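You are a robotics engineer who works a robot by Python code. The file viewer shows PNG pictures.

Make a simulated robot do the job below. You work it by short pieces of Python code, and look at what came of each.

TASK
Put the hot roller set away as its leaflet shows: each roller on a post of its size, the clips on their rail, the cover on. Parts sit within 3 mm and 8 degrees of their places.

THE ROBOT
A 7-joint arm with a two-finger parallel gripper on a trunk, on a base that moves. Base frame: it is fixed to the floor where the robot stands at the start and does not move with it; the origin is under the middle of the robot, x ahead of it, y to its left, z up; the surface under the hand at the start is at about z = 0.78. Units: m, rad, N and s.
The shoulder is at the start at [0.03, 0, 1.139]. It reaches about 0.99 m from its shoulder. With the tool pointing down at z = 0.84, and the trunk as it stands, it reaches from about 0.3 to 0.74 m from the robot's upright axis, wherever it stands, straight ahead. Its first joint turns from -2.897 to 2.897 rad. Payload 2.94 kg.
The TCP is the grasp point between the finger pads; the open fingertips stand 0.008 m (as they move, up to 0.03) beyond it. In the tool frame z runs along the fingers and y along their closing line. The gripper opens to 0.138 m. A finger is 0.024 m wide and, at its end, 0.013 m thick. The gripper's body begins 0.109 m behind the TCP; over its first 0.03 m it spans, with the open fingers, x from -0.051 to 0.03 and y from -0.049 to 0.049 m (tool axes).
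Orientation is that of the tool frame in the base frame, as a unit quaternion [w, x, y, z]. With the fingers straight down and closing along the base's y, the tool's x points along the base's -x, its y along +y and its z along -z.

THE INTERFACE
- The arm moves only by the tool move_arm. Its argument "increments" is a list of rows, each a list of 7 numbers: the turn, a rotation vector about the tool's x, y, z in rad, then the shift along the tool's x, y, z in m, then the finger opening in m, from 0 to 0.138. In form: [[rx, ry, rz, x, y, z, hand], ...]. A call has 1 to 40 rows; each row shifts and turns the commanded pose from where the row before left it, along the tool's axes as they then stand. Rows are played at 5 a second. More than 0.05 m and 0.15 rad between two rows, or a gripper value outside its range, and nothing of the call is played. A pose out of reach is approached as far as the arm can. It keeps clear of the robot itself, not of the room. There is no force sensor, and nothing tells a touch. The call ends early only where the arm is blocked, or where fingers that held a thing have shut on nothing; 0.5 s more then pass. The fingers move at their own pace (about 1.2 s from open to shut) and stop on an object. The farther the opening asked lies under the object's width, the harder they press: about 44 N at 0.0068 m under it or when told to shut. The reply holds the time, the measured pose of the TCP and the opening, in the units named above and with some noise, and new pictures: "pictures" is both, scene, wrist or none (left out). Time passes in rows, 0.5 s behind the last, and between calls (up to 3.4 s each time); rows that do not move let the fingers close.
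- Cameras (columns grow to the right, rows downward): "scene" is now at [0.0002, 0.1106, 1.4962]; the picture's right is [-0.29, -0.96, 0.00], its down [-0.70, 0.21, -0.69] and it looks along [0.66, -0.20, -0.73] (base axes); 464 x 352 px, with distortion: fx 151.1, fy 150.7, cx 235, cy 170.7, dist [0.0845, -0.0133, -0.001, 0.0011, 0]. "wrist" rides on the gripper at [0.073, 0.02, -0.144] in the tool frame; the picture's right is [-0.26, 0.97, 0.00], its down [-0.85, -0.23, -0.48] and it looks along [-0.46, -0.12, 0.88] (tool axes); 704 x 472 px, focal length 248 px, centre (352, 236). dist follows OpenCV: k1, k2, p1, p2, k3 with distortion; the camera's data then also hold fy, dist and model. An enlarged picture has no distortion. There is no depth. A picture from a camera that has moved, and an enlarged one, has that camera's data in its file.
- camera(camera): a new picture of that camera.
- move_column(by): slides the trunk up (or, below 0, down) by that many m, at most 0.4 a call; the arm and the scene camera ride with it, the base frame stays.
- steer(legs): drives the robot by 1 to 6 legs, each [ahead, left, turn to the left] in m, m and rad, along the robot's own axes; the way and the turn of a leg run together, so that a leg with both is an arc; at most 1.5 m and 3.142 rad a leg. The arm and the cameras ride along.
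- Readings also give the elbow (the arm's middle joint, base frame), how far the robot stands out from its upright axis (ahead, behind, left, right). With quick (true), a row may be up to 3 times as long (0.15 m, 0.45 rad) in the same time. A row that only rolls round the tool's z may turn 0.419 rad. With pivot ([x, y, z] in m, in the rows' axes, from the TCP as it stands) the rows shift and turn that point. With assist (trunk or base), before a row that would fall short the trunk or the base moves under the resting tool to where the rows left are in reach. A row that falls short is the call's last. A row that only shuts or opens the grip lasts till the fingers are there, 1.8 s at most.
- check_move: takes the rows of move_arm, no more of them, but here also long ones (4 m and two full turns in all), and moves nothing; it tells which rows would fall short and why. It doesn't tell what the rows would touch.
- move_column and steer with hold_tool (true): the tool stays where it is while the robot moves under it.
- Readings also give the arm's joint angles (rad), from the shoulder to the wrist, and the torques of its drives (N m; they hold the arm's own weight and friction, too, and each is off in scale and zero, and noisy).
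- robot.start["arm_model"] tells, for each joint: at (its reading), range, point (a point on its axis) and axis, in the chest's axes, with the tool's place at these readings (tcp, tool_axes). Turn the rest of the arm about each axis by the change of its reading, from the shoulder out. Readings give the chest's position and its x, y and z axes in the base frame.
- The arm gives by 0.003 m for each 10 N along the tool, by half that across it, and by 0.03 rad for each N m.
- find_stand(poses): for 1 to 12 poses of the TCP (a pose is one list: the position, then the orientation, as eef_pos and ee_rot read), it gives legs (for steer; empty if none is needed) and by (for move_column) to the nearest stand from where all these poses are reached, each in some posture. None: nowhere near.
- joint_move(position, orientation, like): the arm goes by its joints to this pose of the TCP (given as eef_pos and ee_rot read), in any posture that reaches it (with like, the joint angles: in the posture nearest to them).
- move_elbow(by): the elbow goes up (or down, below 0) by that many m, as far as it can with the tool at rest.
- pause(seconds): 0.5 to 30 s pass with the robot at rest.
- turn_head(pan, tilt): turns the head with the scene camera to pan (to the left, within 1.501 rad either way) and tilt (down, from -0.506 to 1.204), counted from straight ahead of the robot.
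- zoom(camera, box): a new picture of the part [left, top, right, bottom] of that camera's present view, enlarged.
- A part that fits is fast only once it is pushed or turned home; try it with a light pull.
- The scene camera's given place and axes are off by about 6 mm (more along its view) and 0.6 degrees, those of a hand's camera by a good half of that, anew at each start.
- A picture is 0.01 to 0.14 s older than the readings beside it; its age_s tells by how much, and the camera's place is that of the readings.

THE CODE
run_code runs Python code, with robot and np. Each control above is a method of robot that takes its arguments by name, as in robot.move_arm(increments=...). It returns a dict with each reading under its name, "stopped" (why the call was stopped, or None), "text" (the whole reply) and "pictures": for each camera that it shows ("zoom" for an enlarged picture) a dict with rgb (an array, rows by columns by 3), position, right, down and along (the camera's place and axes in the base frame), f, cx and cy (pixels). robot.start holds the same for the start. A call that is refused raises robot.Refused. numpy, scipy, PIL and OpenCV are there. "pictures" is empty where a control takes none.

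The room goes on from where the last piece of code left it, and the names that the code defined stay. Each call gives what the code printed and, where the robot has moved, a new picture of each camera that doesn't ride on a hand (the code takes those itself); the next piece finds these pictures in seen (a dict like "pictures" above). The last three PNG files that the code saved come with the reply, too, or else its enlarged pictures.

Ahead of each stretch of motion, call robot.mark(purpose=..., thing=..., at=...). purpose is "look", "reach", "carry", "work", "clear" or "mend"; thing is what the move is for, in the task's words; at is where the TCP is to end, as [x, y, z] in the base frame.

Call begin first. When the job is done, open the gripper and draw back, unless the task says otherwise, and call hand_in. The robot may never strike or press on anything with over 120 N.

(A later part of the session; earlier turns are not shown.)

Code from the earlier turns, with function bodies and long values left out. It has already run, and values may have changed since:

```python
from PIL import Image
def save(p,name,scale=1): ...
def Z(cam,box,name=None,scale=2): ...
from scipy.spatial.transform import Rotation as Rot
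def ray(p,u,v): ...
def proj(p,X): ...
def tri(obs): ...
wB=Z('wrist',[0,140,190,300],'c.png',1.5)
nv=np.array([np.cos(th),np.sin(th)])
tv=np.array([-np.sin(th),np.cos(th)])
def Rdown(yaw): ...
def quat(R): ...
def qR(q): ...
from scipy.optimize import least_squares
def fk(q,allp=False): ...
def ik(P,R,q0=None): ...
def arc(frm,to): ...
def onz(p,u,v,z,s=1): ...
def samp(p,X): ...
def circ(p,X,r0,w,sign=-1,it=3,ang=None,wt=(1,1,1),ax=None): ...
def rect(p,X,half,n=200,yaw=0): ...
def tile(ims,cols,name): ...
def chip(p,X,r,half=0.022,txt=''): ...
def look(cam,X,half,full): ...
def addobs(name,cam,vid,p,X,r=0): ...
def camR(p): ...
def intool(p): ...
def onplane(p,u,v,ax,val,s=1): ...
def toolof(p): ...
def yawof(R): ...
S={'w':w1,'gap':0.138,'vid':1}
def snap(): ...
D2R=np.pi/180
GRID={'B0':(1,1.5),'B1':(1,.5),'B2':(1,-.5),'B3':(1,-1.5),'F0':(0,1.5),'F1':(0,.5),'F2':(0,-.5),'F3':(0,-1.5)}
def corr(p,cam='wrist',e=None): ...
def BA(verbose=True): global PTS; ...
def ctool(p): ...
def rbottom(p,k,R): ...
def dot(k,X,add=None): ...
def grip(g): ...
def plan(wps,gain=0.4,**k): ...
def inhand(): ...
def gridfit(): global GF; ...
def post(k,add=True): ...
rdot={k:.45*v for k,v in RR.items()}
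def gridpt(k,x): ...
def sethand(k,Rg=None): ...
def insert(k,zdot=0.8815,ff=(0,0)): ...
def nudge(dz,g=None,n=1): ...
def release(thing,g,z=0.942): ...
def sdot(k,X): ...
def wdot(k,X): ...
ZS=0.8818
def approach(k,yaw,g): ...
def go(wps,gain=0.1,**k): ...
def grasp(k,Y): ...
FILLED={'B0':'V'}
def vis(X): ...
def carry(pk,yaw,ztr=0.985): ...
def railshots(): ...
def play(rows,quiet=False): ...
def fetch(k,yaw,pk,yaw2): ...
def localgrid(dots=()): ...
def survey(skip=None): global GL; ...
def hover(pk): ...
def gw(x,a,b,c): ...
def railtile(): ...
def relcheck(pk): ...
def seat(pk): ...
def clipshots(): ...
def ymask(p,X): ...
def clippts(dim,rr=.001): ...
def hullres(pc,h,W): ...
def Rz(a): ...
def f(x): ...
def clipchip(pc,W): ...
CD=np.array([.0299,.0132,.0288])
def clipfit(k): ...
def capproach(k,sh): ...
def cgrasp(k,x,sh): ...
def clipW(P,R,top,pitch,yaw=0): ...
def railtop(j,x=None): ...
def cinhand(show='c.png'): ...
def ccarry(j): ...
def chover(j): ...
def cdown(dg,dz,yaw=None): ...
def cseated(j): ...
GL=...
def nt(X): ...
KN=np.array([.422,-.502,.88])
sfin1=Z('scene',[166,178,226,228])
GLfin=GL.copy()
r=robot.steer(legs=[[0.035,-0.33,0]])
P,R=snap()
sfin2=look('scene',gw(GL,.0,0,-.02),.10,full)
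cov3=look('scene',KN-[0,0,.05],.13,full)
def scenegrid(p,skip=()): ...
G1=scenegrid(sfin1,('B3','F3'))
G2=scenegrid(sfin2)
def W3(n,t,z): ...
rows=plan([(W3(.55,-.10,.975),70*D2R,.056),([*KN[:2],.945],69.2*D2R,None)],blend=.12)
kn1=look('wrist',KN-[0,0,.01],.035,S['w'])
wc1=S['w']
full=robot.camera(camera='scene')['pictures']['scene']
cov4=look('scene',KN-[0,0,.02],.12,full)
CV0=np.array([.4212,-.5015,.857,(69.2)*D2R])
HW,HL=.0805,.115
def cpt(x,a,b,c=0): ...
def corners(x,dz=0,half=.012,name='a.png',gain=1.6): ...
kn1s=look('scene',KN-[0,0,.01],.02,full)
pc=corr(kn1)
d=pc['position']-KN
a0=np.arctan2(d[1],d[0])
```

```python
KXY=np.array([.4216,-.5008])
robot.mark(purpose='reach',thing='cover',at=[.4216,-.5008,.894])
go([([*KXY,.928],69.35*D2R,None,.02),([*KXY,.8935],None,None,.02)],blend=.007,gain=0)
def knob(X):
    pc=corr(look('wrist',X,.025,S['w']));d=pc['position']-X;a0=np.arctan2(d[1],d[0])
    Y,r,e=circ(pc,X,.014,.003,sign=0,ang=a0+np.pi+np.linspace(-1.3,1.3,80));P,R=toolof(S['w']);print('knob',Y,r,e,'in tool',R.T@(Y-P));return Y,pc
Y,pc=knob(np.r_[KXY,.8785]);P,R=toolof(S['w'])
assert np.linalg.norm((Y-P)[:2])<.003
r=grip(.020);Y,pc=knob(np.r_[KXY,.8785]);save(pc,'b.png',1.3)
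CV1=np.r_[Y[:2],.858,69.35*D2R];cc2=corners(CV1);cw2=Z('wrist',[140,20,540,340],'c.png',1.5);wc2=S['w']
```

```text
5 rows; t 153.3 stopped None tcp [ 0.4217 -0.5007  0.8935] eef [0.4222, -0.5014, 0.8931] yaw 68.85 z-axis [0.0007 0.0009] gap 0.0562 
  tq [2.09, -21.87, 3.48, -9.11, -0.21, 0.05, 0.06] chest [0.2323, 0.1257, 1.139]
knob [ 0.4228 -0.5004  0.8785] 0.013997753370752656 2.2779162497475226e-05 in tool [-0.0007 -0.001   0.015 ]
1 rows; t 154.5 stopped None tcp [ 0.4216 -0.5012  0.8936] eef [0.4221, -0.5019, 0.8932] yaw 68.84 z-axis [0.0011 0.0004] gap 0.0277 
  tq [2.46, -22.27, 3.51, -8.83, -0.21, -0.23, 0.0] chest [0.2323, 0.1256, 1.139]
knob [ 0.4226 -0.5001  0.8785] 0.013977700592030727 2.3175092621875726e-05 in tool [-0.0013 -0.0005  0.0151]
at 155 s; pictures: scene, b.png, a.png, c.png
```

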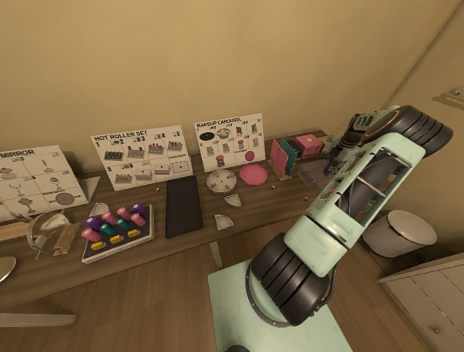

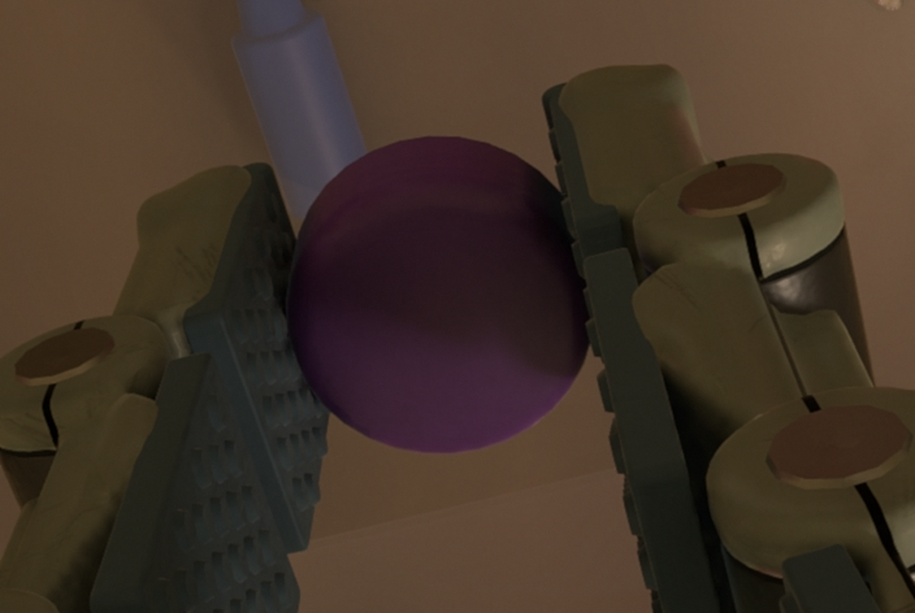

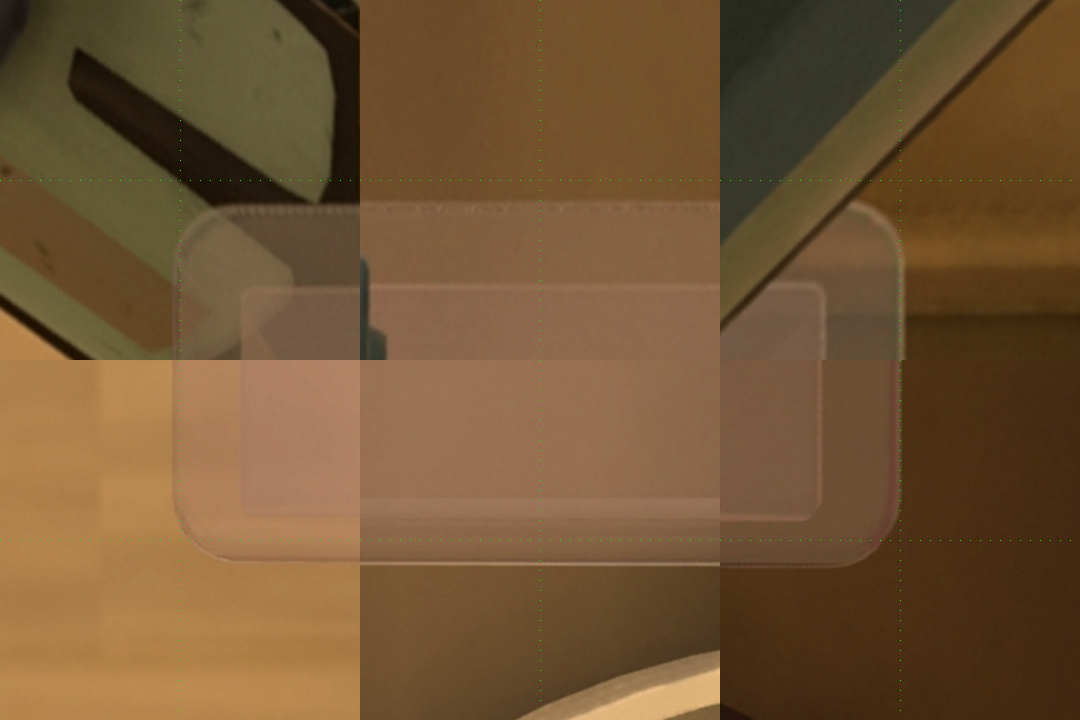

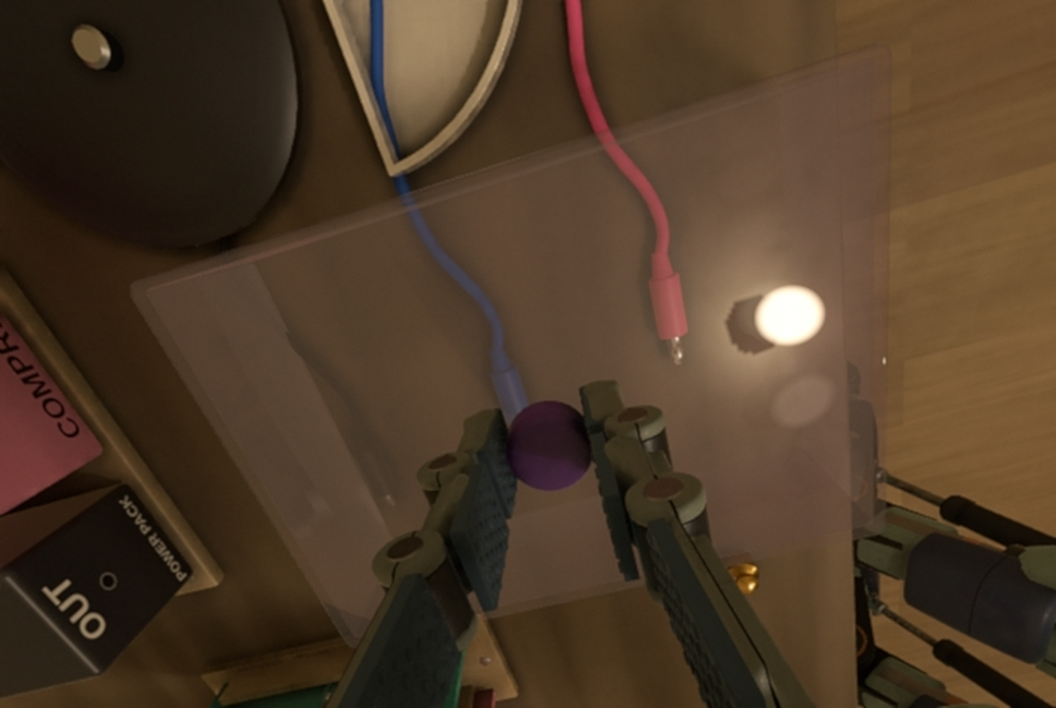

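```python
P,R=toolof(S['w']);CV1[:3]=cpt(CV1,-.0011,.0001)
COV=dict(top=R.T@(CV1[:3]-P),R=R.T@Rz(69.3*D2R));zgc=P[2];print(COV)
GL=np.array([.7940,.4680,.8654,-.2640]);BC=gw(GL,.009,0,0);yawP=GL[3]-(69.3*D2R-yawof(R))
rows=plan([([P[0],P[1],1.0],None,None,.025),(W3(.485,-.13,1.022),45*D2R,None,.035),([BC[0],BC[1],1.022],yawP,None,.04)],blend=[.06,.12],acc=.008,gain=0)
p_,R_=P.copy(),R.copy();cl=[]
for w in rows:
    p_=p_+R_@w[3:6];R_=R_@Rot.from_rotvec(w[:3]).as_matrix();Rc=R_@COV['R'];c=p_+R_@COV['top']
    d=min(np.linalg.norm(np.maximum(np.abs(Rc.T@(W3(n,t,c[2])-c))[:2]-[.081,.116],0)) for n,t in[(.66,-.12),(.66,-.18),(.7,-.18),(.75,-.18)])
    cl.append((round(d,3),round(c[2]-.078,3)))
print(len(rows),cl);ck=robot.check_move(increments=rows[:40]);print(ck['text'])
```

```text
{'top': array([-0.0002, -0.0004,  0.0356]), 'R': array([[-1.    ,  0.0081, -0.0008],
       [ 0.0081,  1.    , -0.0009],
       [ 0.0008, -0.0009, -1.    ]])}
40 [(np.float64(0.065), np.float64(0.784)), (np.float64(0.065), np.float64(0.796)), (np.float64(0.065), np.float64(0.815)), (np.float64(0.065), np.float64(0.84)), (np.float64(0.06), np.float64(0.863)), (np.float64(0.049), np.float64(0.88)), (np.float64(0.034), np.float64(0.89)), (np.float64(0.018), np.float64(0.893)), (np.float64(0.0), np.float64(0.896)), (np.float64(0.01), np.float64(0.899)), (np.float64(0.02), np.float64(0.901)), (np.float64(0.019), np.float64(0.903)), (np.float64(0.021), np.float64(0.905)), (np.float64(0.03), np.float64(0.906)), (np.float64(0.04), np.float64(0.907)), (np.float64(0.049), np.float64(0.908)), (np.float64(0.059), np.float64(0.908)), (np.float64(0.07), np.float64(0.909)), (np.float64(0.081), np.float64(0.909)), (np.float64(0.096), np.float64(0.909)), (np.float64(0.117), np.float64(0.909)), (np.float64(0.141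), np.float64(0.909)), (np.float64(0.169), np.float64(0.909)), (np.float64(0.2), np.float64(0.909)), (np.float64(0.233), np.float64(0.909)), (np.float64(0.268), np.float64(0.909)), (np.float64(0.305), np.float64(0.909)), (np.float64(0.342), np.float64(0.909)), (np.float64(0.38), np.float64(0.909)), (np.float64(0.419), np.float64(0.909)), (np.float64(0.458), np.float64(0.909)), (np.float64(0.498), np.float64(0.909)), (np.float64(0.539), np.float64(0.909)), (np.float64(0.579), np.float64(0.909)), (np.float64(0.62), np.float64(0.909)), (np.float64(0.657), np.float64(0.909)), (np.float64(0.685), np.float64(0.909)), (np.float64(0.704), np.float64(0.909)), (np.float64(0.715), np.float64(0.909)), (np.float64(0.72), np.float64(0.909))]
every row is in reach
at 155 s; pictures: scene
```

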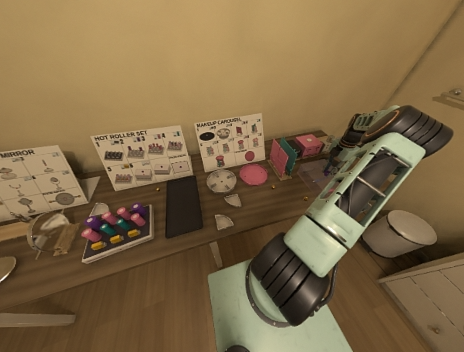

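```python
def clear_of(rows):
    p_,R_=P.copy(),R.copy();cl=[];rb=[]
    for w in rows:
        p_=p_+R_@w[3:6];R_=R_@Rot.from_rotvec(w[:3]).as_matrix();Rc=R_@COV['R'];c=p_+R_@COV['top']
        f=lambda n,t:np.linalg.norm(np.maximum(np.abs(Rc.T@(W3(n,t,c[2])-c))[:2]-[.081,.116],0))
        cl.append(min(f(n,t) for n,t in[(.66,-.12),(.66,-.18),(.7,-.18),(.75,-.18)]));rb.append(f(.175,.198))
    return np.round(cl,3),min(rb)
rows=plan([([P[0],P[1],.985],None,None,.025),(W3(.48,-.285,1.015),48*D2R,None,.035),(W3(.495,-.03,1.022),10*D2R,None,.04),([BC[0],BC[1],1.022],yawP,None,.047)],blend=[.04,.05,.002],acc=.009,gain=0)
print(len(rows),clear_of(rows));print(np.round(np.linalg.norm(np.array(rows)[:,3:6],axis=1),3))
```

```text
36 (array([0.065, 0.065, 0.065, 0.065, 0.064, 0.065, 0.068, 0.071, 0.069, 0.061, 0.049, 0.035, 0.033, 0.039, 0.033, 0.041, 0.054, 0.077, 0.108, 0.145, 0.183,
       0.222, 0.263, 0.304, 0.347, 0.39 , 0.433, 0.477, 0.522, 0.567, 0.612, 0.651, 0.681, 0.703, 0.715, 0.72 ]), np.float64(0.21564263236055792))
[0.004 0.013 0.022 0.024 0.023 0.024 0.024 0.024 0.024 0.024 0.025 0.032 0.039 0.04  0.039 0.032 0.025 0.031 0.04  0.046 0.046 0.046 0.046 0.046 0.046 0.046
 0.046 0.046 0.046 0.046 0.046 0.04  0.031 0.022 0.012 0.005]
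at 155 s; pictures: none, as the robot has not moved
```

```python
from scipy.interpolate import BSpline
def spline_rows(K,n):
    K=np.array(K);m=len(K);sp=BSpline(np.r_[[0]*3,np.linspace(0,1,m-2),[1]*3],K,3);Q=sp(np.linspace(0,1,2000))
    s=np.r_[0,np.cumsum(np.linalg.norm(np.diff(Q*[1,1,1.4,.2],axis=0),axis=1))]
    t=(np.arange(n)+.5);v=np.minimum(1,np.minimum(t/5,(n-t)/5));si=np.r_[0,np.cumsum(v)];si*=s[-1]/si[-1]
    Q=np.array([np.interp(si,s,Q[:,j]) for j in range(4)]).T
    return [[*map(float,Rot.from_matrix(Rdown(Q[i,3]).T@Rdown(Q[i+1,3])).as_rotvec()),*map(float,Rdown(Q[i,3]).T@(Q[i+1,:3]-Q[i,:3])),S['gap']] for i in range(n)]
y0=yawof(R)
rows=spline_rows([[*P,y0],[P[0],P[1],.93,y0],[P[0],P[1],.975,y0],[*W3(.455,-.30,1.015),48*D2R],[*W3(.46,-.08,1.022),12*D2R],[*W3(.53,.25,1.022),-6*D2R],[*W3(.58,.58,1.022),yawP],[BC[0],BC[1],1.022,yawP]],38)
cl,rb=clear_of(rows);print(cl,rb,np.round(np.linalg.norm(np.array(rows)[:,3:6],axis=1),3));ck=robot.check_move(increments=rows);print(ck['text'])
if cl.min()>.048 and ck['text'].startswith('every'):
    robot.mark(purpose='carry',thing='cover',at=[float(BC[0]),float(BC[1]),0.929])
    play(rows);P,R=toolof(S['w']);Rc=R@COV['R'];CV2=np.r_[P+R@COV['top'],np.arctan2(Rc[1,0],Rc[0,0])];print(CV2)
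    corners(CV2);cw3=Z('wrist',[140,20,540,340],'b.png',1.5)
    full=robot.camera(camera='scene')['pictures']['scene'];save(look('scene',BC+[0,0,.02],.14,full),'c.png',2)
```

```text
[0.065 0.065 0.065 0.065 0.066 0.07  0.075 0.077 0.075 0.069 0.062 0.058 0.061 0.059 0.057 0.067 0.087 0.113 0.141 0.17  0.201 0.233 0.266 0.299 0.334 0.369
 0.404 0.44  0.477 0.514 0.551 0.588 0.625 0.659 0.686 0.705 0.716 0.72 ] 0.20332996527793243 [0.003 0.008 0.014 0.019 0.025 0.03  0.031 0.03  0.03  0.032 0.033 0.034 0.035 0.036 0.036 0.037 0.037 0.038 0.038 0.038 0.038 0.038 0.038 0.038 0.038 0.038
 0.038 0.038 0.038 0.038 0.039 0.039 0.039 0.035 0.027 0.019 0.012 0.004]
every row is in reach
38 rows; t 162.6 stopped None tcp [0.8007 0.4661 1.022 ] eef [0.8022, 0.4663, 1.0214] yaw -15.35 z-axis [0.0003 0.0003] gap 0.0277 
  tq [2.25, -22.77, 4.82, -9.6, -0.18, -0.11, 0.13] chest [0.2325, 0.1257, 1.1388]
[ 0.8008  0.4656  0.9864 -0.2599]
at 163 s; pictures: scene, a.png, b.png, c.png
```

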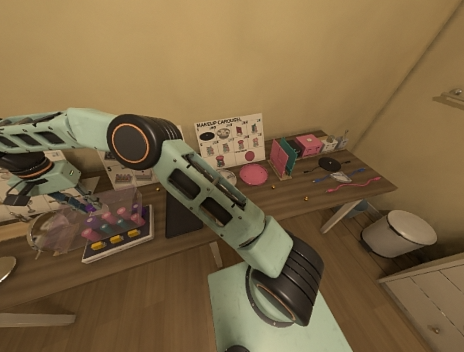

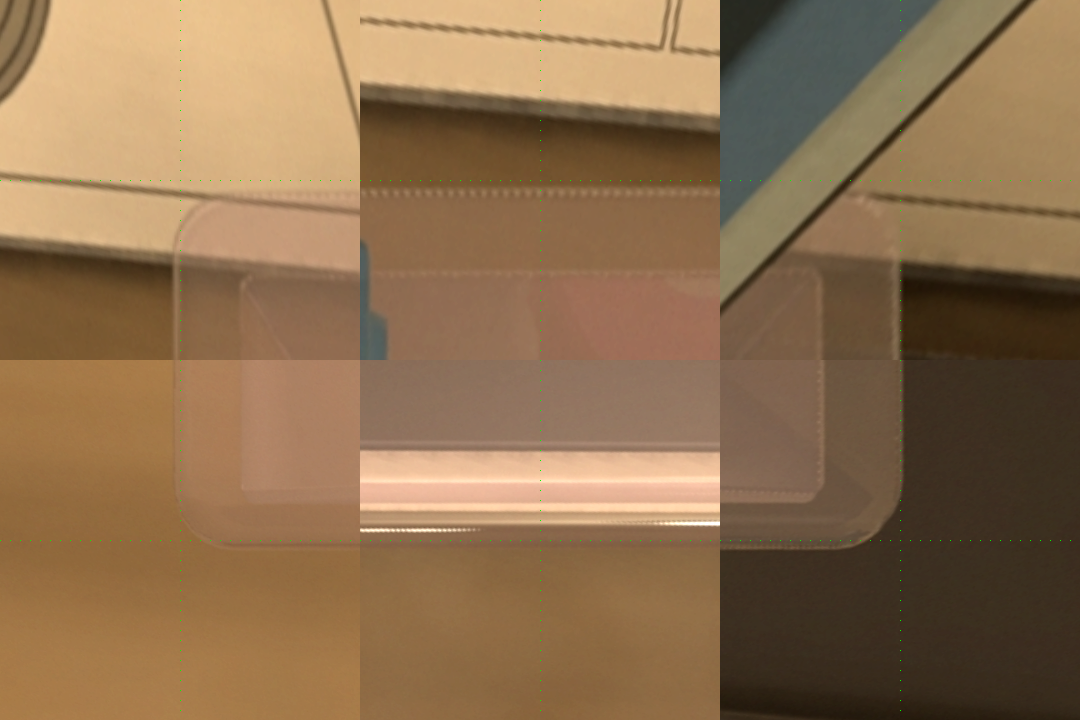

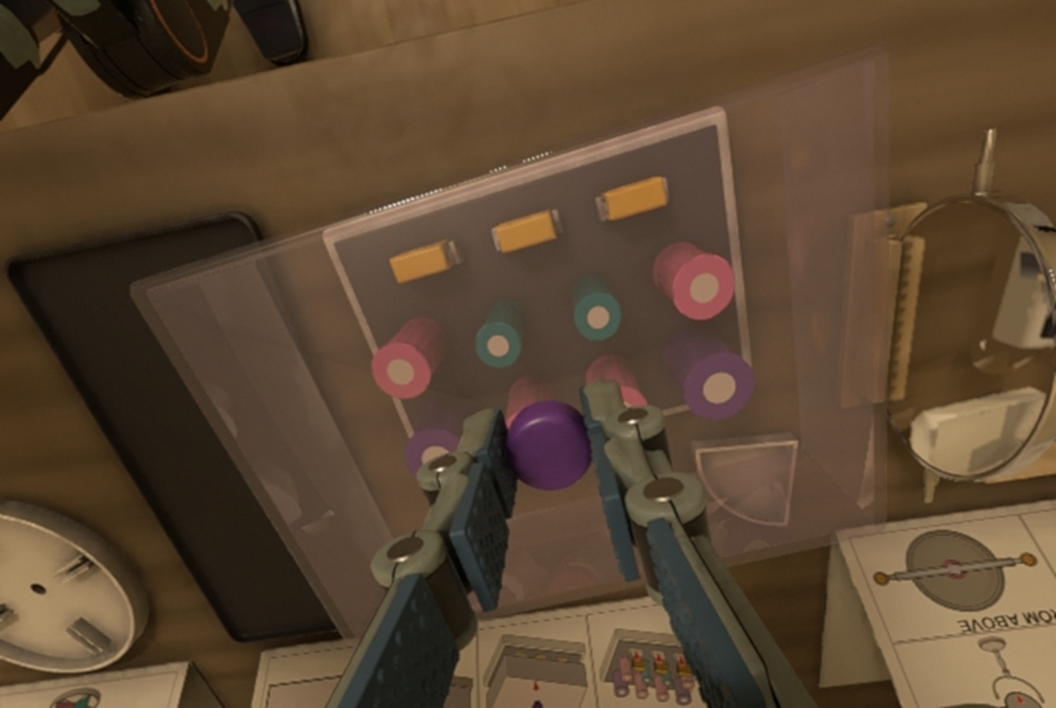

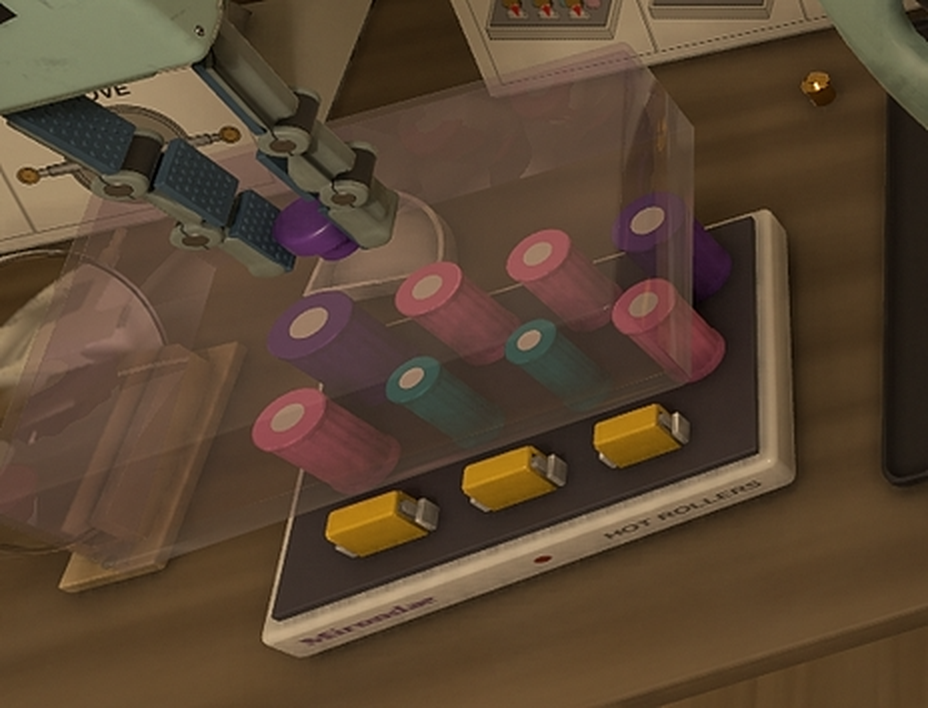

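```python
def survey2():
    global GL
    dots=[]
    for k in FILLED:
        X=np.r_[gridpt(k,GL)[:2],ZS]
        if vis(X):
            Y,Y3,e,c=wdot(FILLED[k]+'@'+k,X)
            if e<5e-5 and abs(Y3[2]-ZS)<.005:dots.append((k,Y))
    GL=localgrid(dots)
def deckcorners(name='a.png',half=.012,gain=1.6):
    ims=[]
    for a,b in[(1,1),(0,1),(0,-1),(1,-1),(-1,1),(-1,.3),(-1,-.3),(-1,-1)]:
        X=gw(GL,.009+a*.0765,b*.111,-.0467);pc=corr(look('wrist',X,half*1.3,S['w']))
        m=np.ascontiguousarray((rect(pc,X,half,300,GL[3])*gain).clip(0,255).astype(np.uint8));m[150,::10]=(0,255,0);m[::10,150]=(0,255,0);ims.append(m)
    tile(ims,4,name)
def covoff():
    P,R=toolof(S['w']);Rc=R@COV['R'];bot=P+R@COV['top']+Rc@[0,0,-.078]
    d=Rz(GL[3]).T@(gw(GL,.009,0,-.0462)-bot);ya=GL[3]-np.arctan2(Rc[1,0],Rc[0,0]);print('deck - cover bottom (grid axes)',d,'yaw',np.degrees(ya),'tilt',Rc[:2,2]);return d,ya
survey2();deckcorners();covoff()
```

```text
V@B0 seen [0.8668 0.5332 0.8818] off [-0.0005  0.0011] z by size 0.8830 e 0.00000
V@B3 seen [0.8239 0.3757 0.8818] off [-0.0011 -0.0001] z by size 0.8668 e 0.00017
K@B1 seen [0.8535 0.481  0.8818] off [0.0003 0.0011] z by size 0.8723 e 0.00038
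K@B2 seen [0.8384 0.4253 0.8818] off [-0.0007 -0.0026] z by size 0.9446 e 0.00035
K@F0 seen [0.8144 0.5466 0.8818] off [-0.0007  0.0004] z by size 0.8826 e 0.00000
K@F3 seen [0.7722 0.3899 0.8818] off [-0.0006  0.0001] z by size 0.8830 e 0.00001
T@F1 seen [0.8004 0.4943 0.8818] off [-0.0007  0.0002] z by size 0.8836 e 0.00000
T@F2 seen [0.7868 0.4424 0.8818] off [-0.0001  0.0004] z by size 0.8839 e 0.00000
local grid [ 0.7933  0.4684  0.8655 -0.2628] n 0 5 max res (sigma) 1.1309308514883316
deck - cover bottom (grid axes) [ 0.0011  0.0007 -0.0891] yaw -0.16448898027058836 tilt [ 0.0002 -0.0013]
at 163 s; pictures: a.png
```

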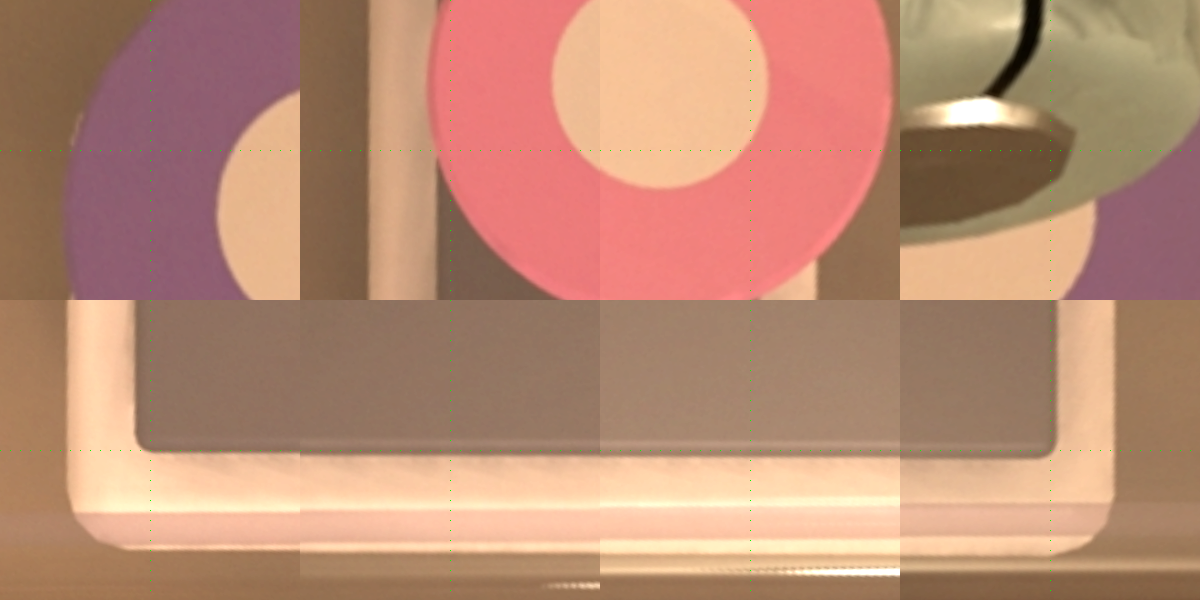

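```python
P,R=toolof(S['w']);xy=(P+Rz(GL[3])@[.0011,.0010,0])[:2]
go([([*xy,P[2]-.02],yawof(R)-.28*D2R,None,.018),([*xy,P[2]-.084],None,None,.018)],blend=.008,acc=.007,gain=0)
GL[3]=-.2653;survey2();deckcorners();covoff()
P,R=toolof(S['w']);Rc=R@COV['R'];CV2=np.r_[P+R@COV['top'],np.arctan2(Rc[1,0],Rc[0,0])];corners(CV2,name='b.png')
full=robot.camera(camera='scene')['pictures']['scene'];save(look('scene',BC+[0,0,-.01],.11,full),'c.png',2)
```

```text
8 rows; t 164.5 stopped None tcp [0.8017 0.4663 0.9364] eef [0.8023, 0.467, 0.9375] yaw -15.81 z-axis [-0.0016 -0.0003] gap 0.0277 
  tq [1.93, -23.02, 5.13, -8.75, -0.15, -0.1, 0.07] chest [0.2324, 0.1257, 1.1387]
V@B0 seen [0.8659 0.5324 0.8818] off [-0.0007 -0.0001] z by size 0.8805 e 0.00000
V@B3 seen [0.8244 0.3761 0.8818] off [ 0.0001 -0.    ] z by size 0.8855 e 0.00020
K@B1 seen [0.8534 0.4803 0.8818] off [ 0.0008 -0.0001] z by size 0.8805 e 0.00045
K@B2 seen [0.8383 0.4289 0.8818] off [-0.0001  0.0007] z by size 0.8810 e 0.00002
K@F0 seen [0.8141 0.5456 0.8818] off [-0.0005 -0.001 ] z by size 0.8804 e 0.00000
K@F3 seen [0.7723 0.3902 0.8818] off [ 0.0002 -0.0001] z by size 0.8809 e 0.00000
T@F1 seen [0.8002 0.4938 0.8818] off [-0.0002 -0.0007] z by size 0.8809 e 0.00000
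T@F2 seen [0.7868 0.4423 0.8818] off [ 0.0005 -0.0001] z by size 0.8810 e 0.00001
local grid [ 0.7936  0.468   0.8641 -0.2618] n 0 6 max res (sigma) 1.3091542189038254
deck - cover bottom (grid axes) [ 0.0007 -0.     -0.005 ] yaw 0.34410134893445776 tilt [ 0.0022 -0.0008]
at 165 s; pictures: scene, a.png, b.png, c.png
```

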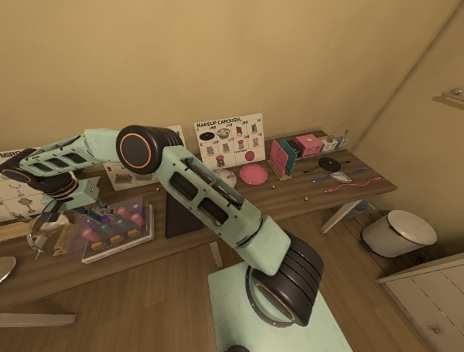

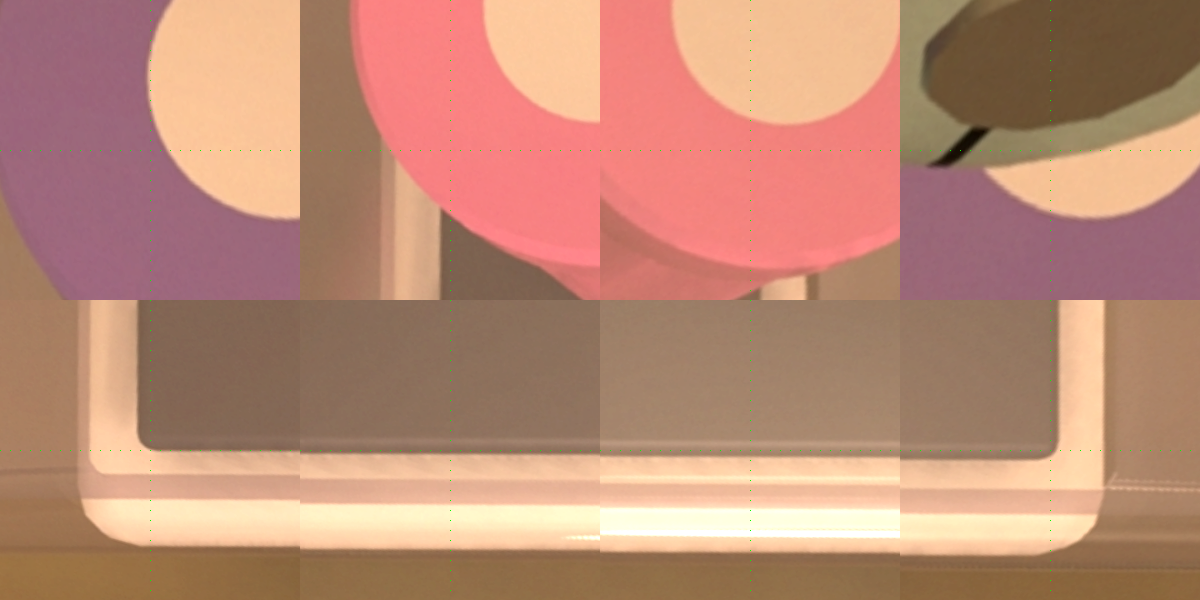

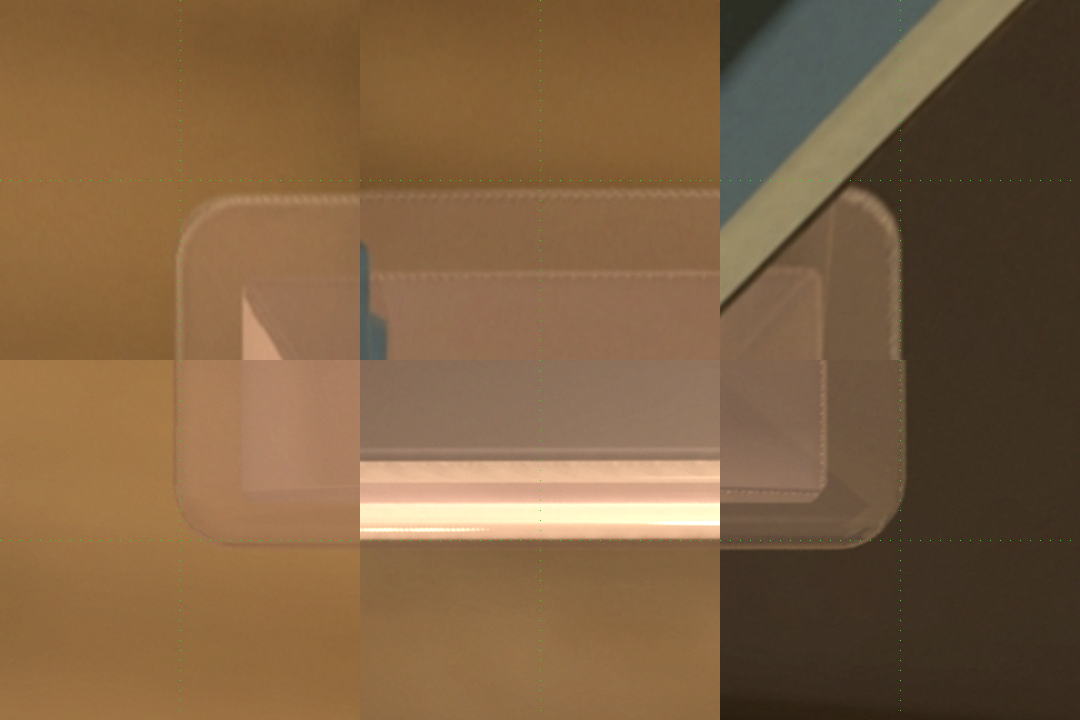

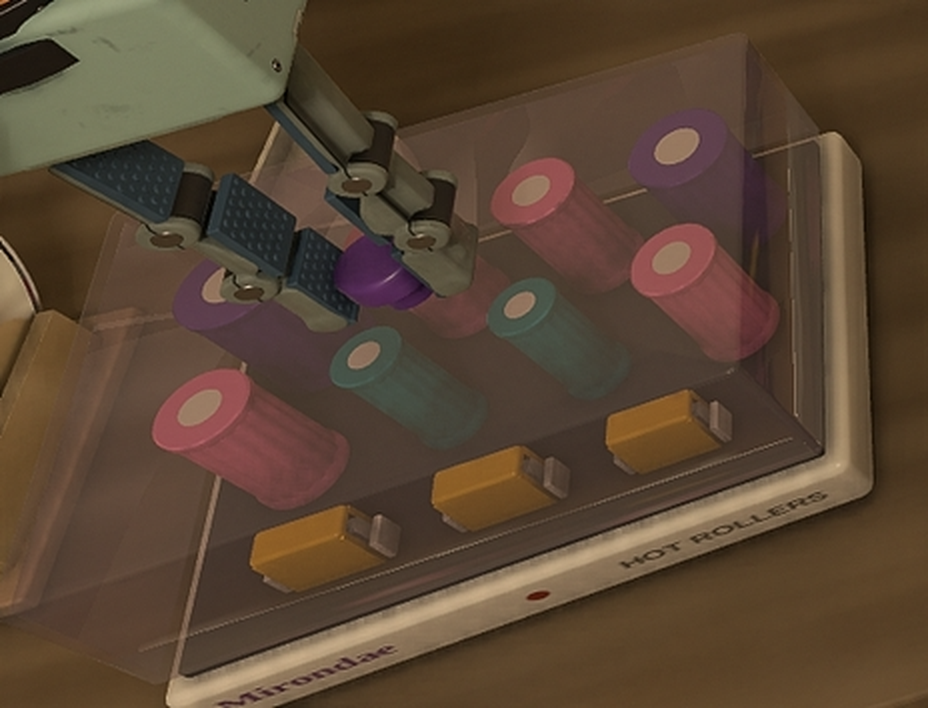

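```python
P,R=toolof(S['w']);robot.mark(purpose='work',thing='cover',at=[float(P[0]),float(P[1]),0.928])
cdown((.0005,-.0002),.0125,yawof(R)+.15*D2R)
survey2();deckcorners();covoff()
P,R=toolof(S['w']);Rc=R@COV['R'];CV2=np.r_[P+R@COV['top'],np.arctan2(Rc[1,0],Rc[0,0])];corners(CV2,name='b.png')
full=robot.camera(camera='scene')['pictures']['scene'];sc5=look('scene',BC+[-.01,0,-.02],.11,full);save(sc5,'c.png',2)
```

```text
4 rows; t 165.5 stopped None tcp [0.8019 0.4658 0.9257] eef [0.8029, 0.4656, 0.9266] yaw -15.71 z-axis [0.0012 0.0015] gap 0.0277 
  tq [2.11, -20.05, 4.2, -7.9, -0.19, 0.02, 0.08] chest [0.2322, 0.1256, 1.1388]
aim [0.8022 0.466 ] 0.9239080855957362
V@B0 seen [0.8664 0.5322 0.8818] off [-0.0003 -0.    ] z by size 0.8810 e 0.00000
V@B3 seen [0.8253 0.3759 0.8818] off [0.0005 0.0001] z by size 0.8961 e 0.00059
K@B1 seen [0.8532 0.4811 0.8818] off [0.0004 0.001 ] z by size 0.9326 e 0.00033
K@B2 seen [0.8388 0.4286 0.8818] off [-0.      0.0007] z by size 0.8816 e 0.00003
K@F0 seen [0.8145 0.5454 0.8818] off [-0.0001 -0.0008] z by size 0.8809 e 0.00000
K@F3 seen [0.7727 0.3899 0.8818] off [0.0001 0.0001] z by size 0.8807 e 0.00000
T@F1 seen [0.8006 0.4935 0.8818] off [-0.     -0.0006] z by size 0.8811 e 0.00001
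T@F2 seen [0.7872 0.442  0.8818] off [0.0006 0.    ] z by size 0.8823 e 0.00003
local grid [ 0.7939  0.4678  0.8643 -0.2613] n 0 6 max res (sigma) 1.1944804137315952
deck - cover bottom (grid axes) [0.0005 0.     0.006 ] yaw 0.2791006193041496 tilt [-0.0007 -0.0026]
at 166 s; pictures: scene, a.png, b.png, c.png
```

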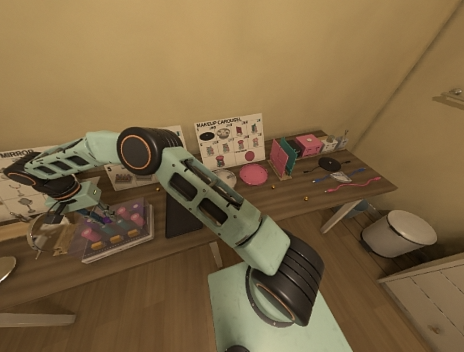

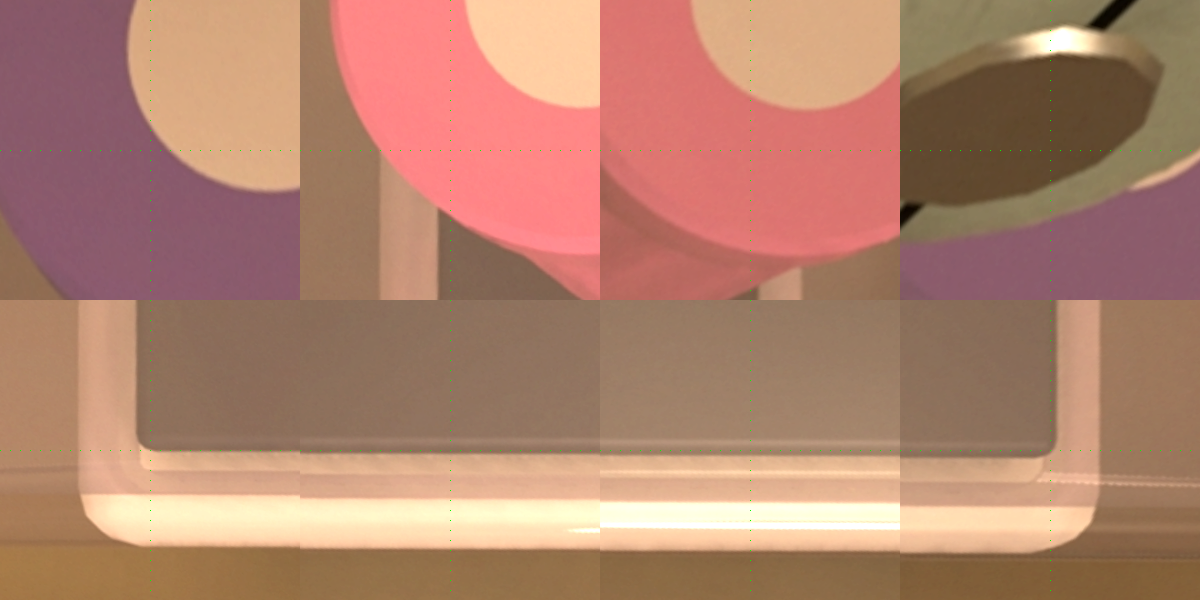

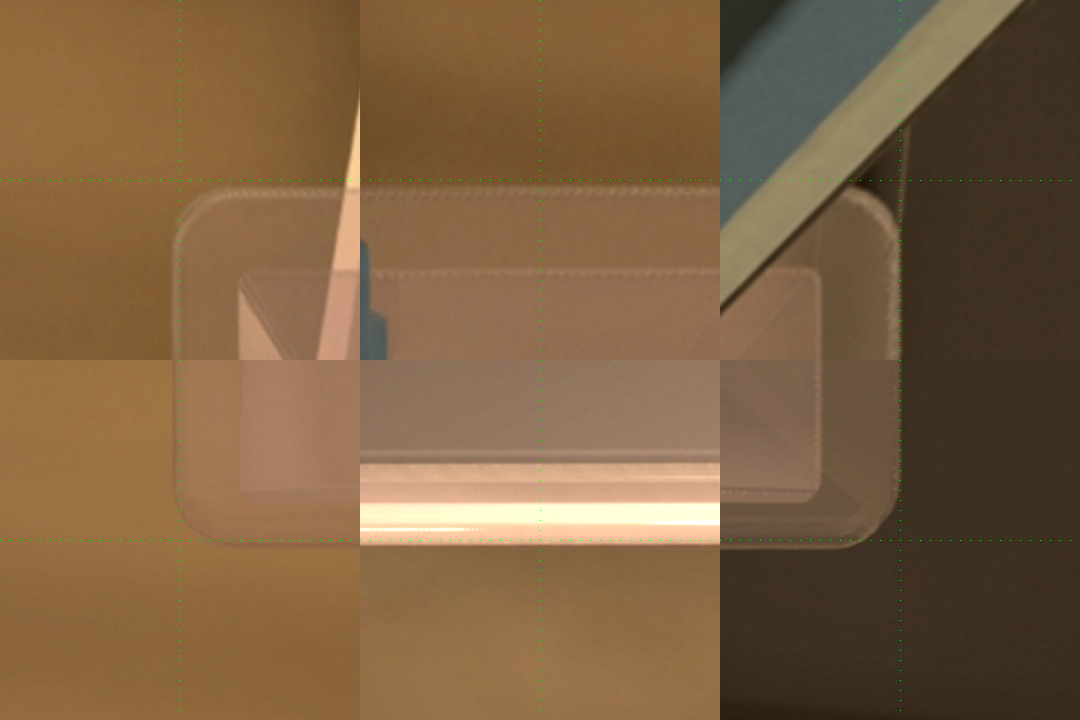

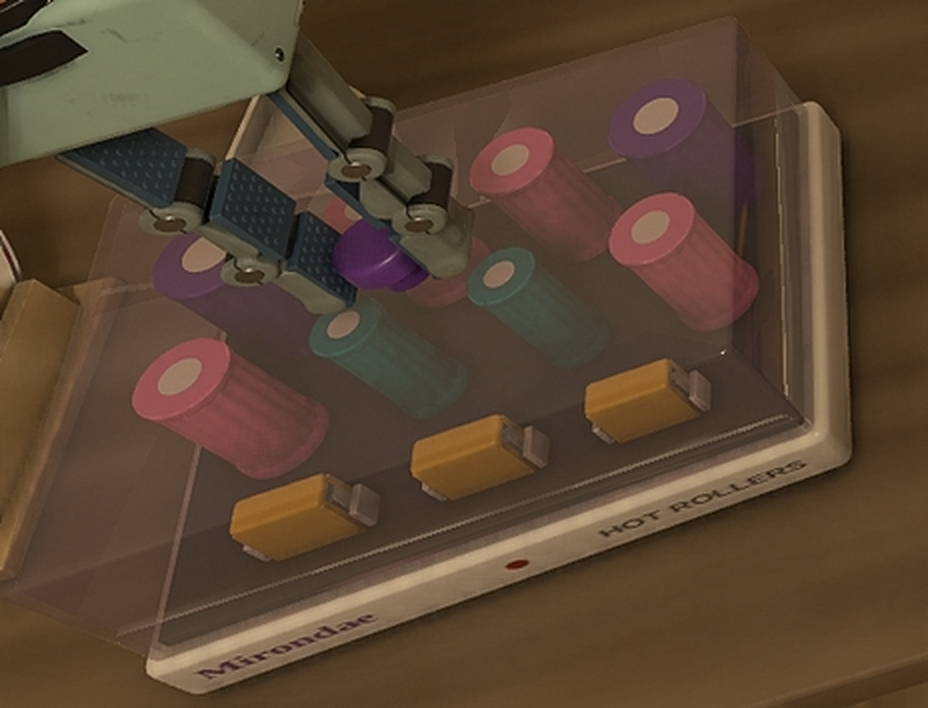

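```python
nudge(-.004);survey2();covoff();deckcorners()
```

```text
1 rows; t 165.9 stopped None tcp [0.802  0.4658 0.9257] eef [0.8029, 0.4656, 0.9266] yaw -15.72 z-axis [0.0015 0.0014] gap 0.0277 
  tq [2.17, -15.63, 3.06, -5.97, -0.14, -0.36, 0.06] chest [0.2305, 0.1259, 1.1389]
V@B0 seen [0.8665 0.5322 0.8818] off [-0.0005  0.0002] z by size 0.8809 e 0.00000
V@B3 seen [0.8257 0.3754 0.8818] off [ 0.0005 -0.0002] z by size 0.8998 e 0.00057
K@B1 seen [0.8533 0.481  0.8818] off [0.0002 0.0011] z by size 0.9318 e 0.00031
K@B2 seen [0.8388 0.4286 0.8818] off [-0.0003  0.0009] z by size 0.8808 e 0.00002
K@F0 seen [0.8145 0.5454 0.8818] off [-0.0003 -0.0006] z by size 0.8809 e 0.00000
K@F3 seen [0.7728 0.3898 0.8818] off [-0.0002  0.0003] z by size 0.8810 e 0.00000
T@F1 seen [0.8006 0.4935 0.8818] off [-0.0003 -0.0004] z by size 0.8810 e 0.00001
T@F2 seen [0.7872 0.442  0.8818] off [0.0003 0.0003] z by size 0.8816 e 0.00002
local grid [ 0.794   0.4678  0.8643 -0.2612] n 0 6 max res (sigma) 1.2703838833772947
deck - cover bottom (grid axes) [0.0005 0.0001 0.006 ] yaw 0.2870918844214041 tilt [-0.001  -0.0025]
at 166 s; pictures: scene, a.png
```

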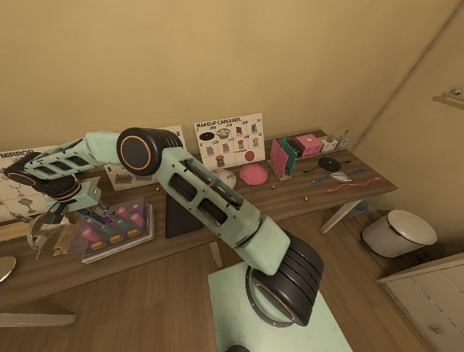

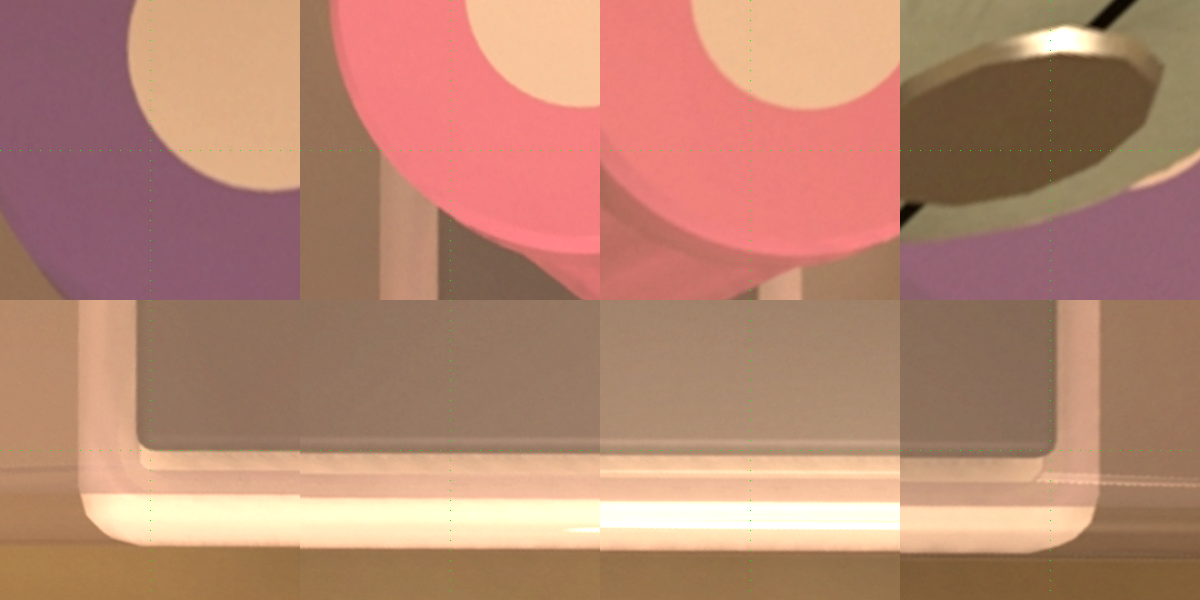

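```python
P,R=toolof(S['w']);END=[0.69,0.40,1.06];robot.mark(purpose='clear',thing='cover',at=END)
d=R.T@[0,0,.005];S['gap']=.05
rows=[[0,0,0,*map(float,d),.03],[0,0,0,0,0,0,.05]]+plan([([P[0],P[1],1.03],None,.075),(END,None,.12)],blend=.06,gain=0)
play(rows);survey2();deckcorners('d.png')
CV3=np.r_[gw(GL,.009,0,-.0462-.006+.078),-.2645];corners(CV3,name='a.png');save(S['w'],'b.png',1.5)
full=robot.camera(camera='scene')['pictures']['scene'];sc6=look('scene',BC+[-.01,.01,-.01],.12,full);save(sc6,'c.png',2)
```

```text
13 rows; t 169.1 stopped None tcp [0.6892 0.4002 1.0598] eef [0.6919, 0.4012, 1.0603] yaw -15.73 z-axis [ 0.0037 -0.0006] gap 0.1199 
  tq [1.95, -14.29, 4.02, -9.7, -0.29, 0.03, 0.1] chest [0.2316, 0.1265, 1.1374]
V@B0 seen [0.866  0.5333 0.8818] off [-0.0011  0.0012] z by size 0.9347 e 0.00051
V@B3 seen [0.8231 0.3745 0.8818] off [-0.0022 -0.001 ] z by size 0.8824 e 0.00000
K@B1 seen [0.8512 0.4785 0.8818] off [-0.0019 -0.0014] z by size 0.8804 e 0.00004
K@B2 seen [0.8374 0.4275 0.8818] off [-0.0018 -0.0002] z by size 0.8821 e 0.00003
K@F0 seen [0.8135 0.5445 0.8818] off [-0.0014 -0.0015] z by size 0.8889 e 0.00011
K@F3 seen [0.7711 0.3888 0.8818] off [-0.002  -0.0007] z by size 0.8819 e 0.00000
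T@F1 seen [0.8015 0.4927 0.8818] off [ 0.0005 -0.0011] z by size 0.9252 e 0.00051
T@F2 seen [0.7857 0.4411 0.8818] off [-0.0013 -0.0006] z by size 0.8828 e 0.00001
local grid [ 0.7923  0.467   0.8651 -0.2652] n 0 5 max res (sigma) 1.4059550478739664
at 169 s; pictures: scene, a.png, b.png, c.png
```

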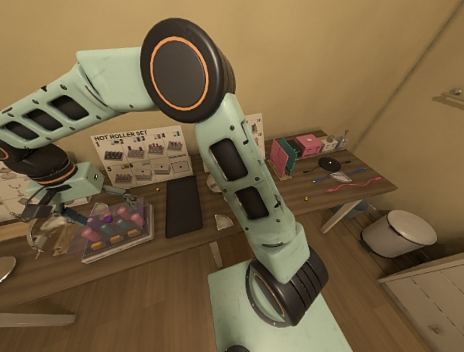

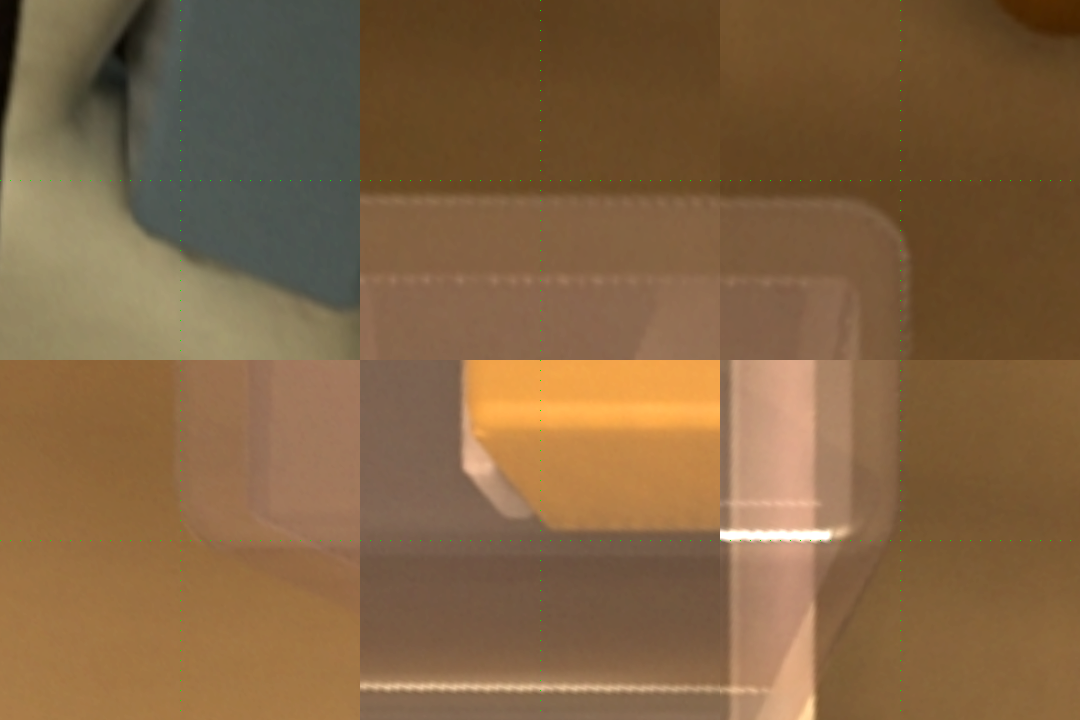

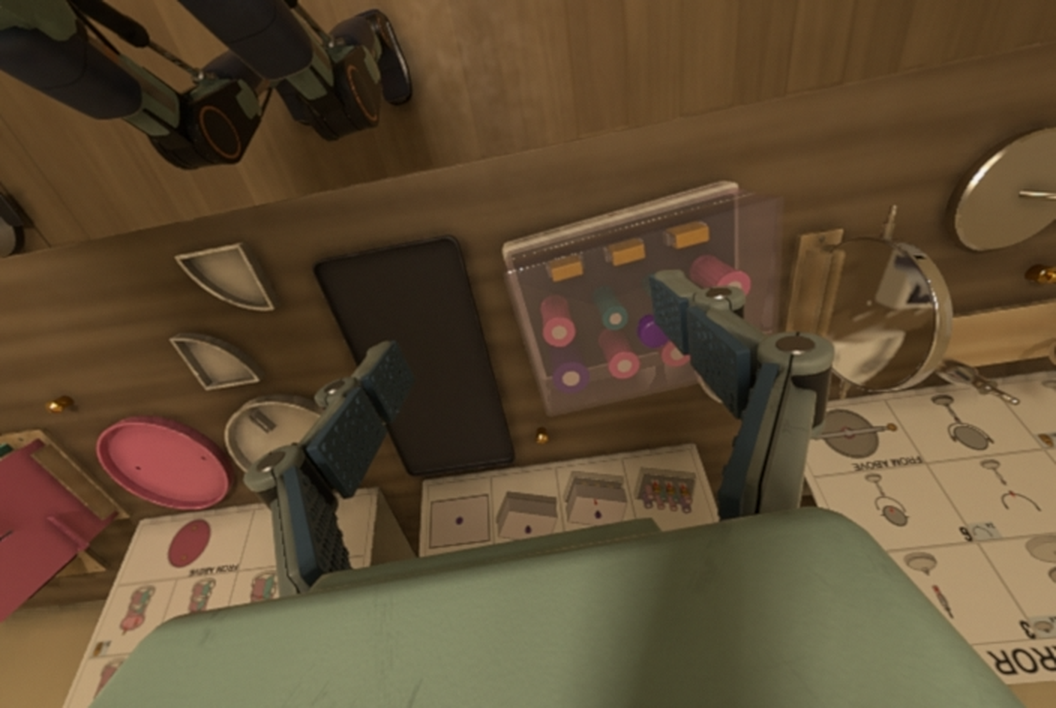

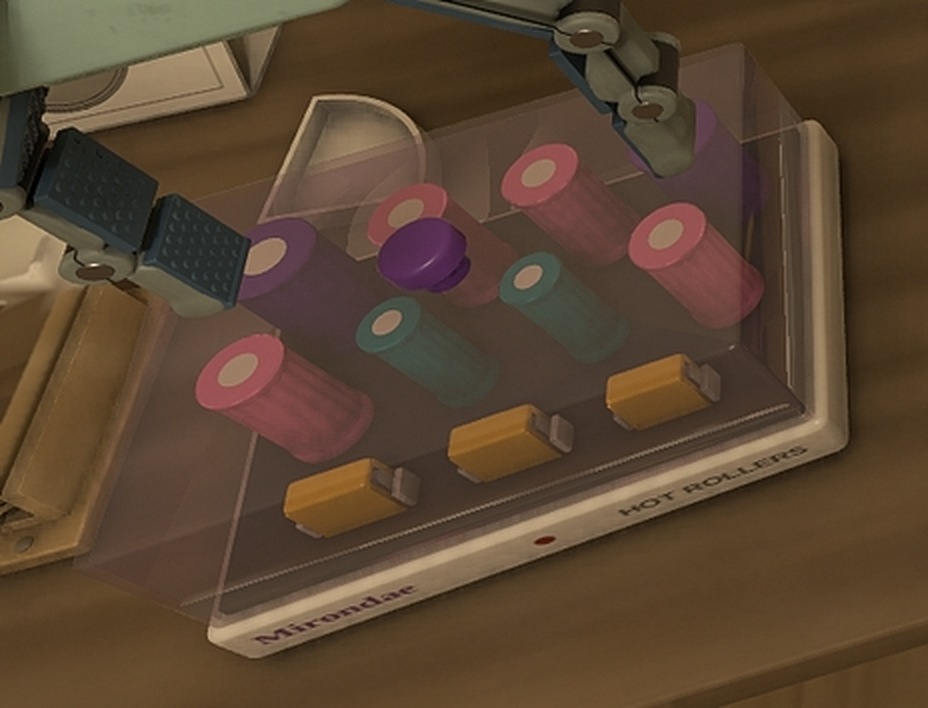

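Request:
hand_in()

```text
Handed in.
```

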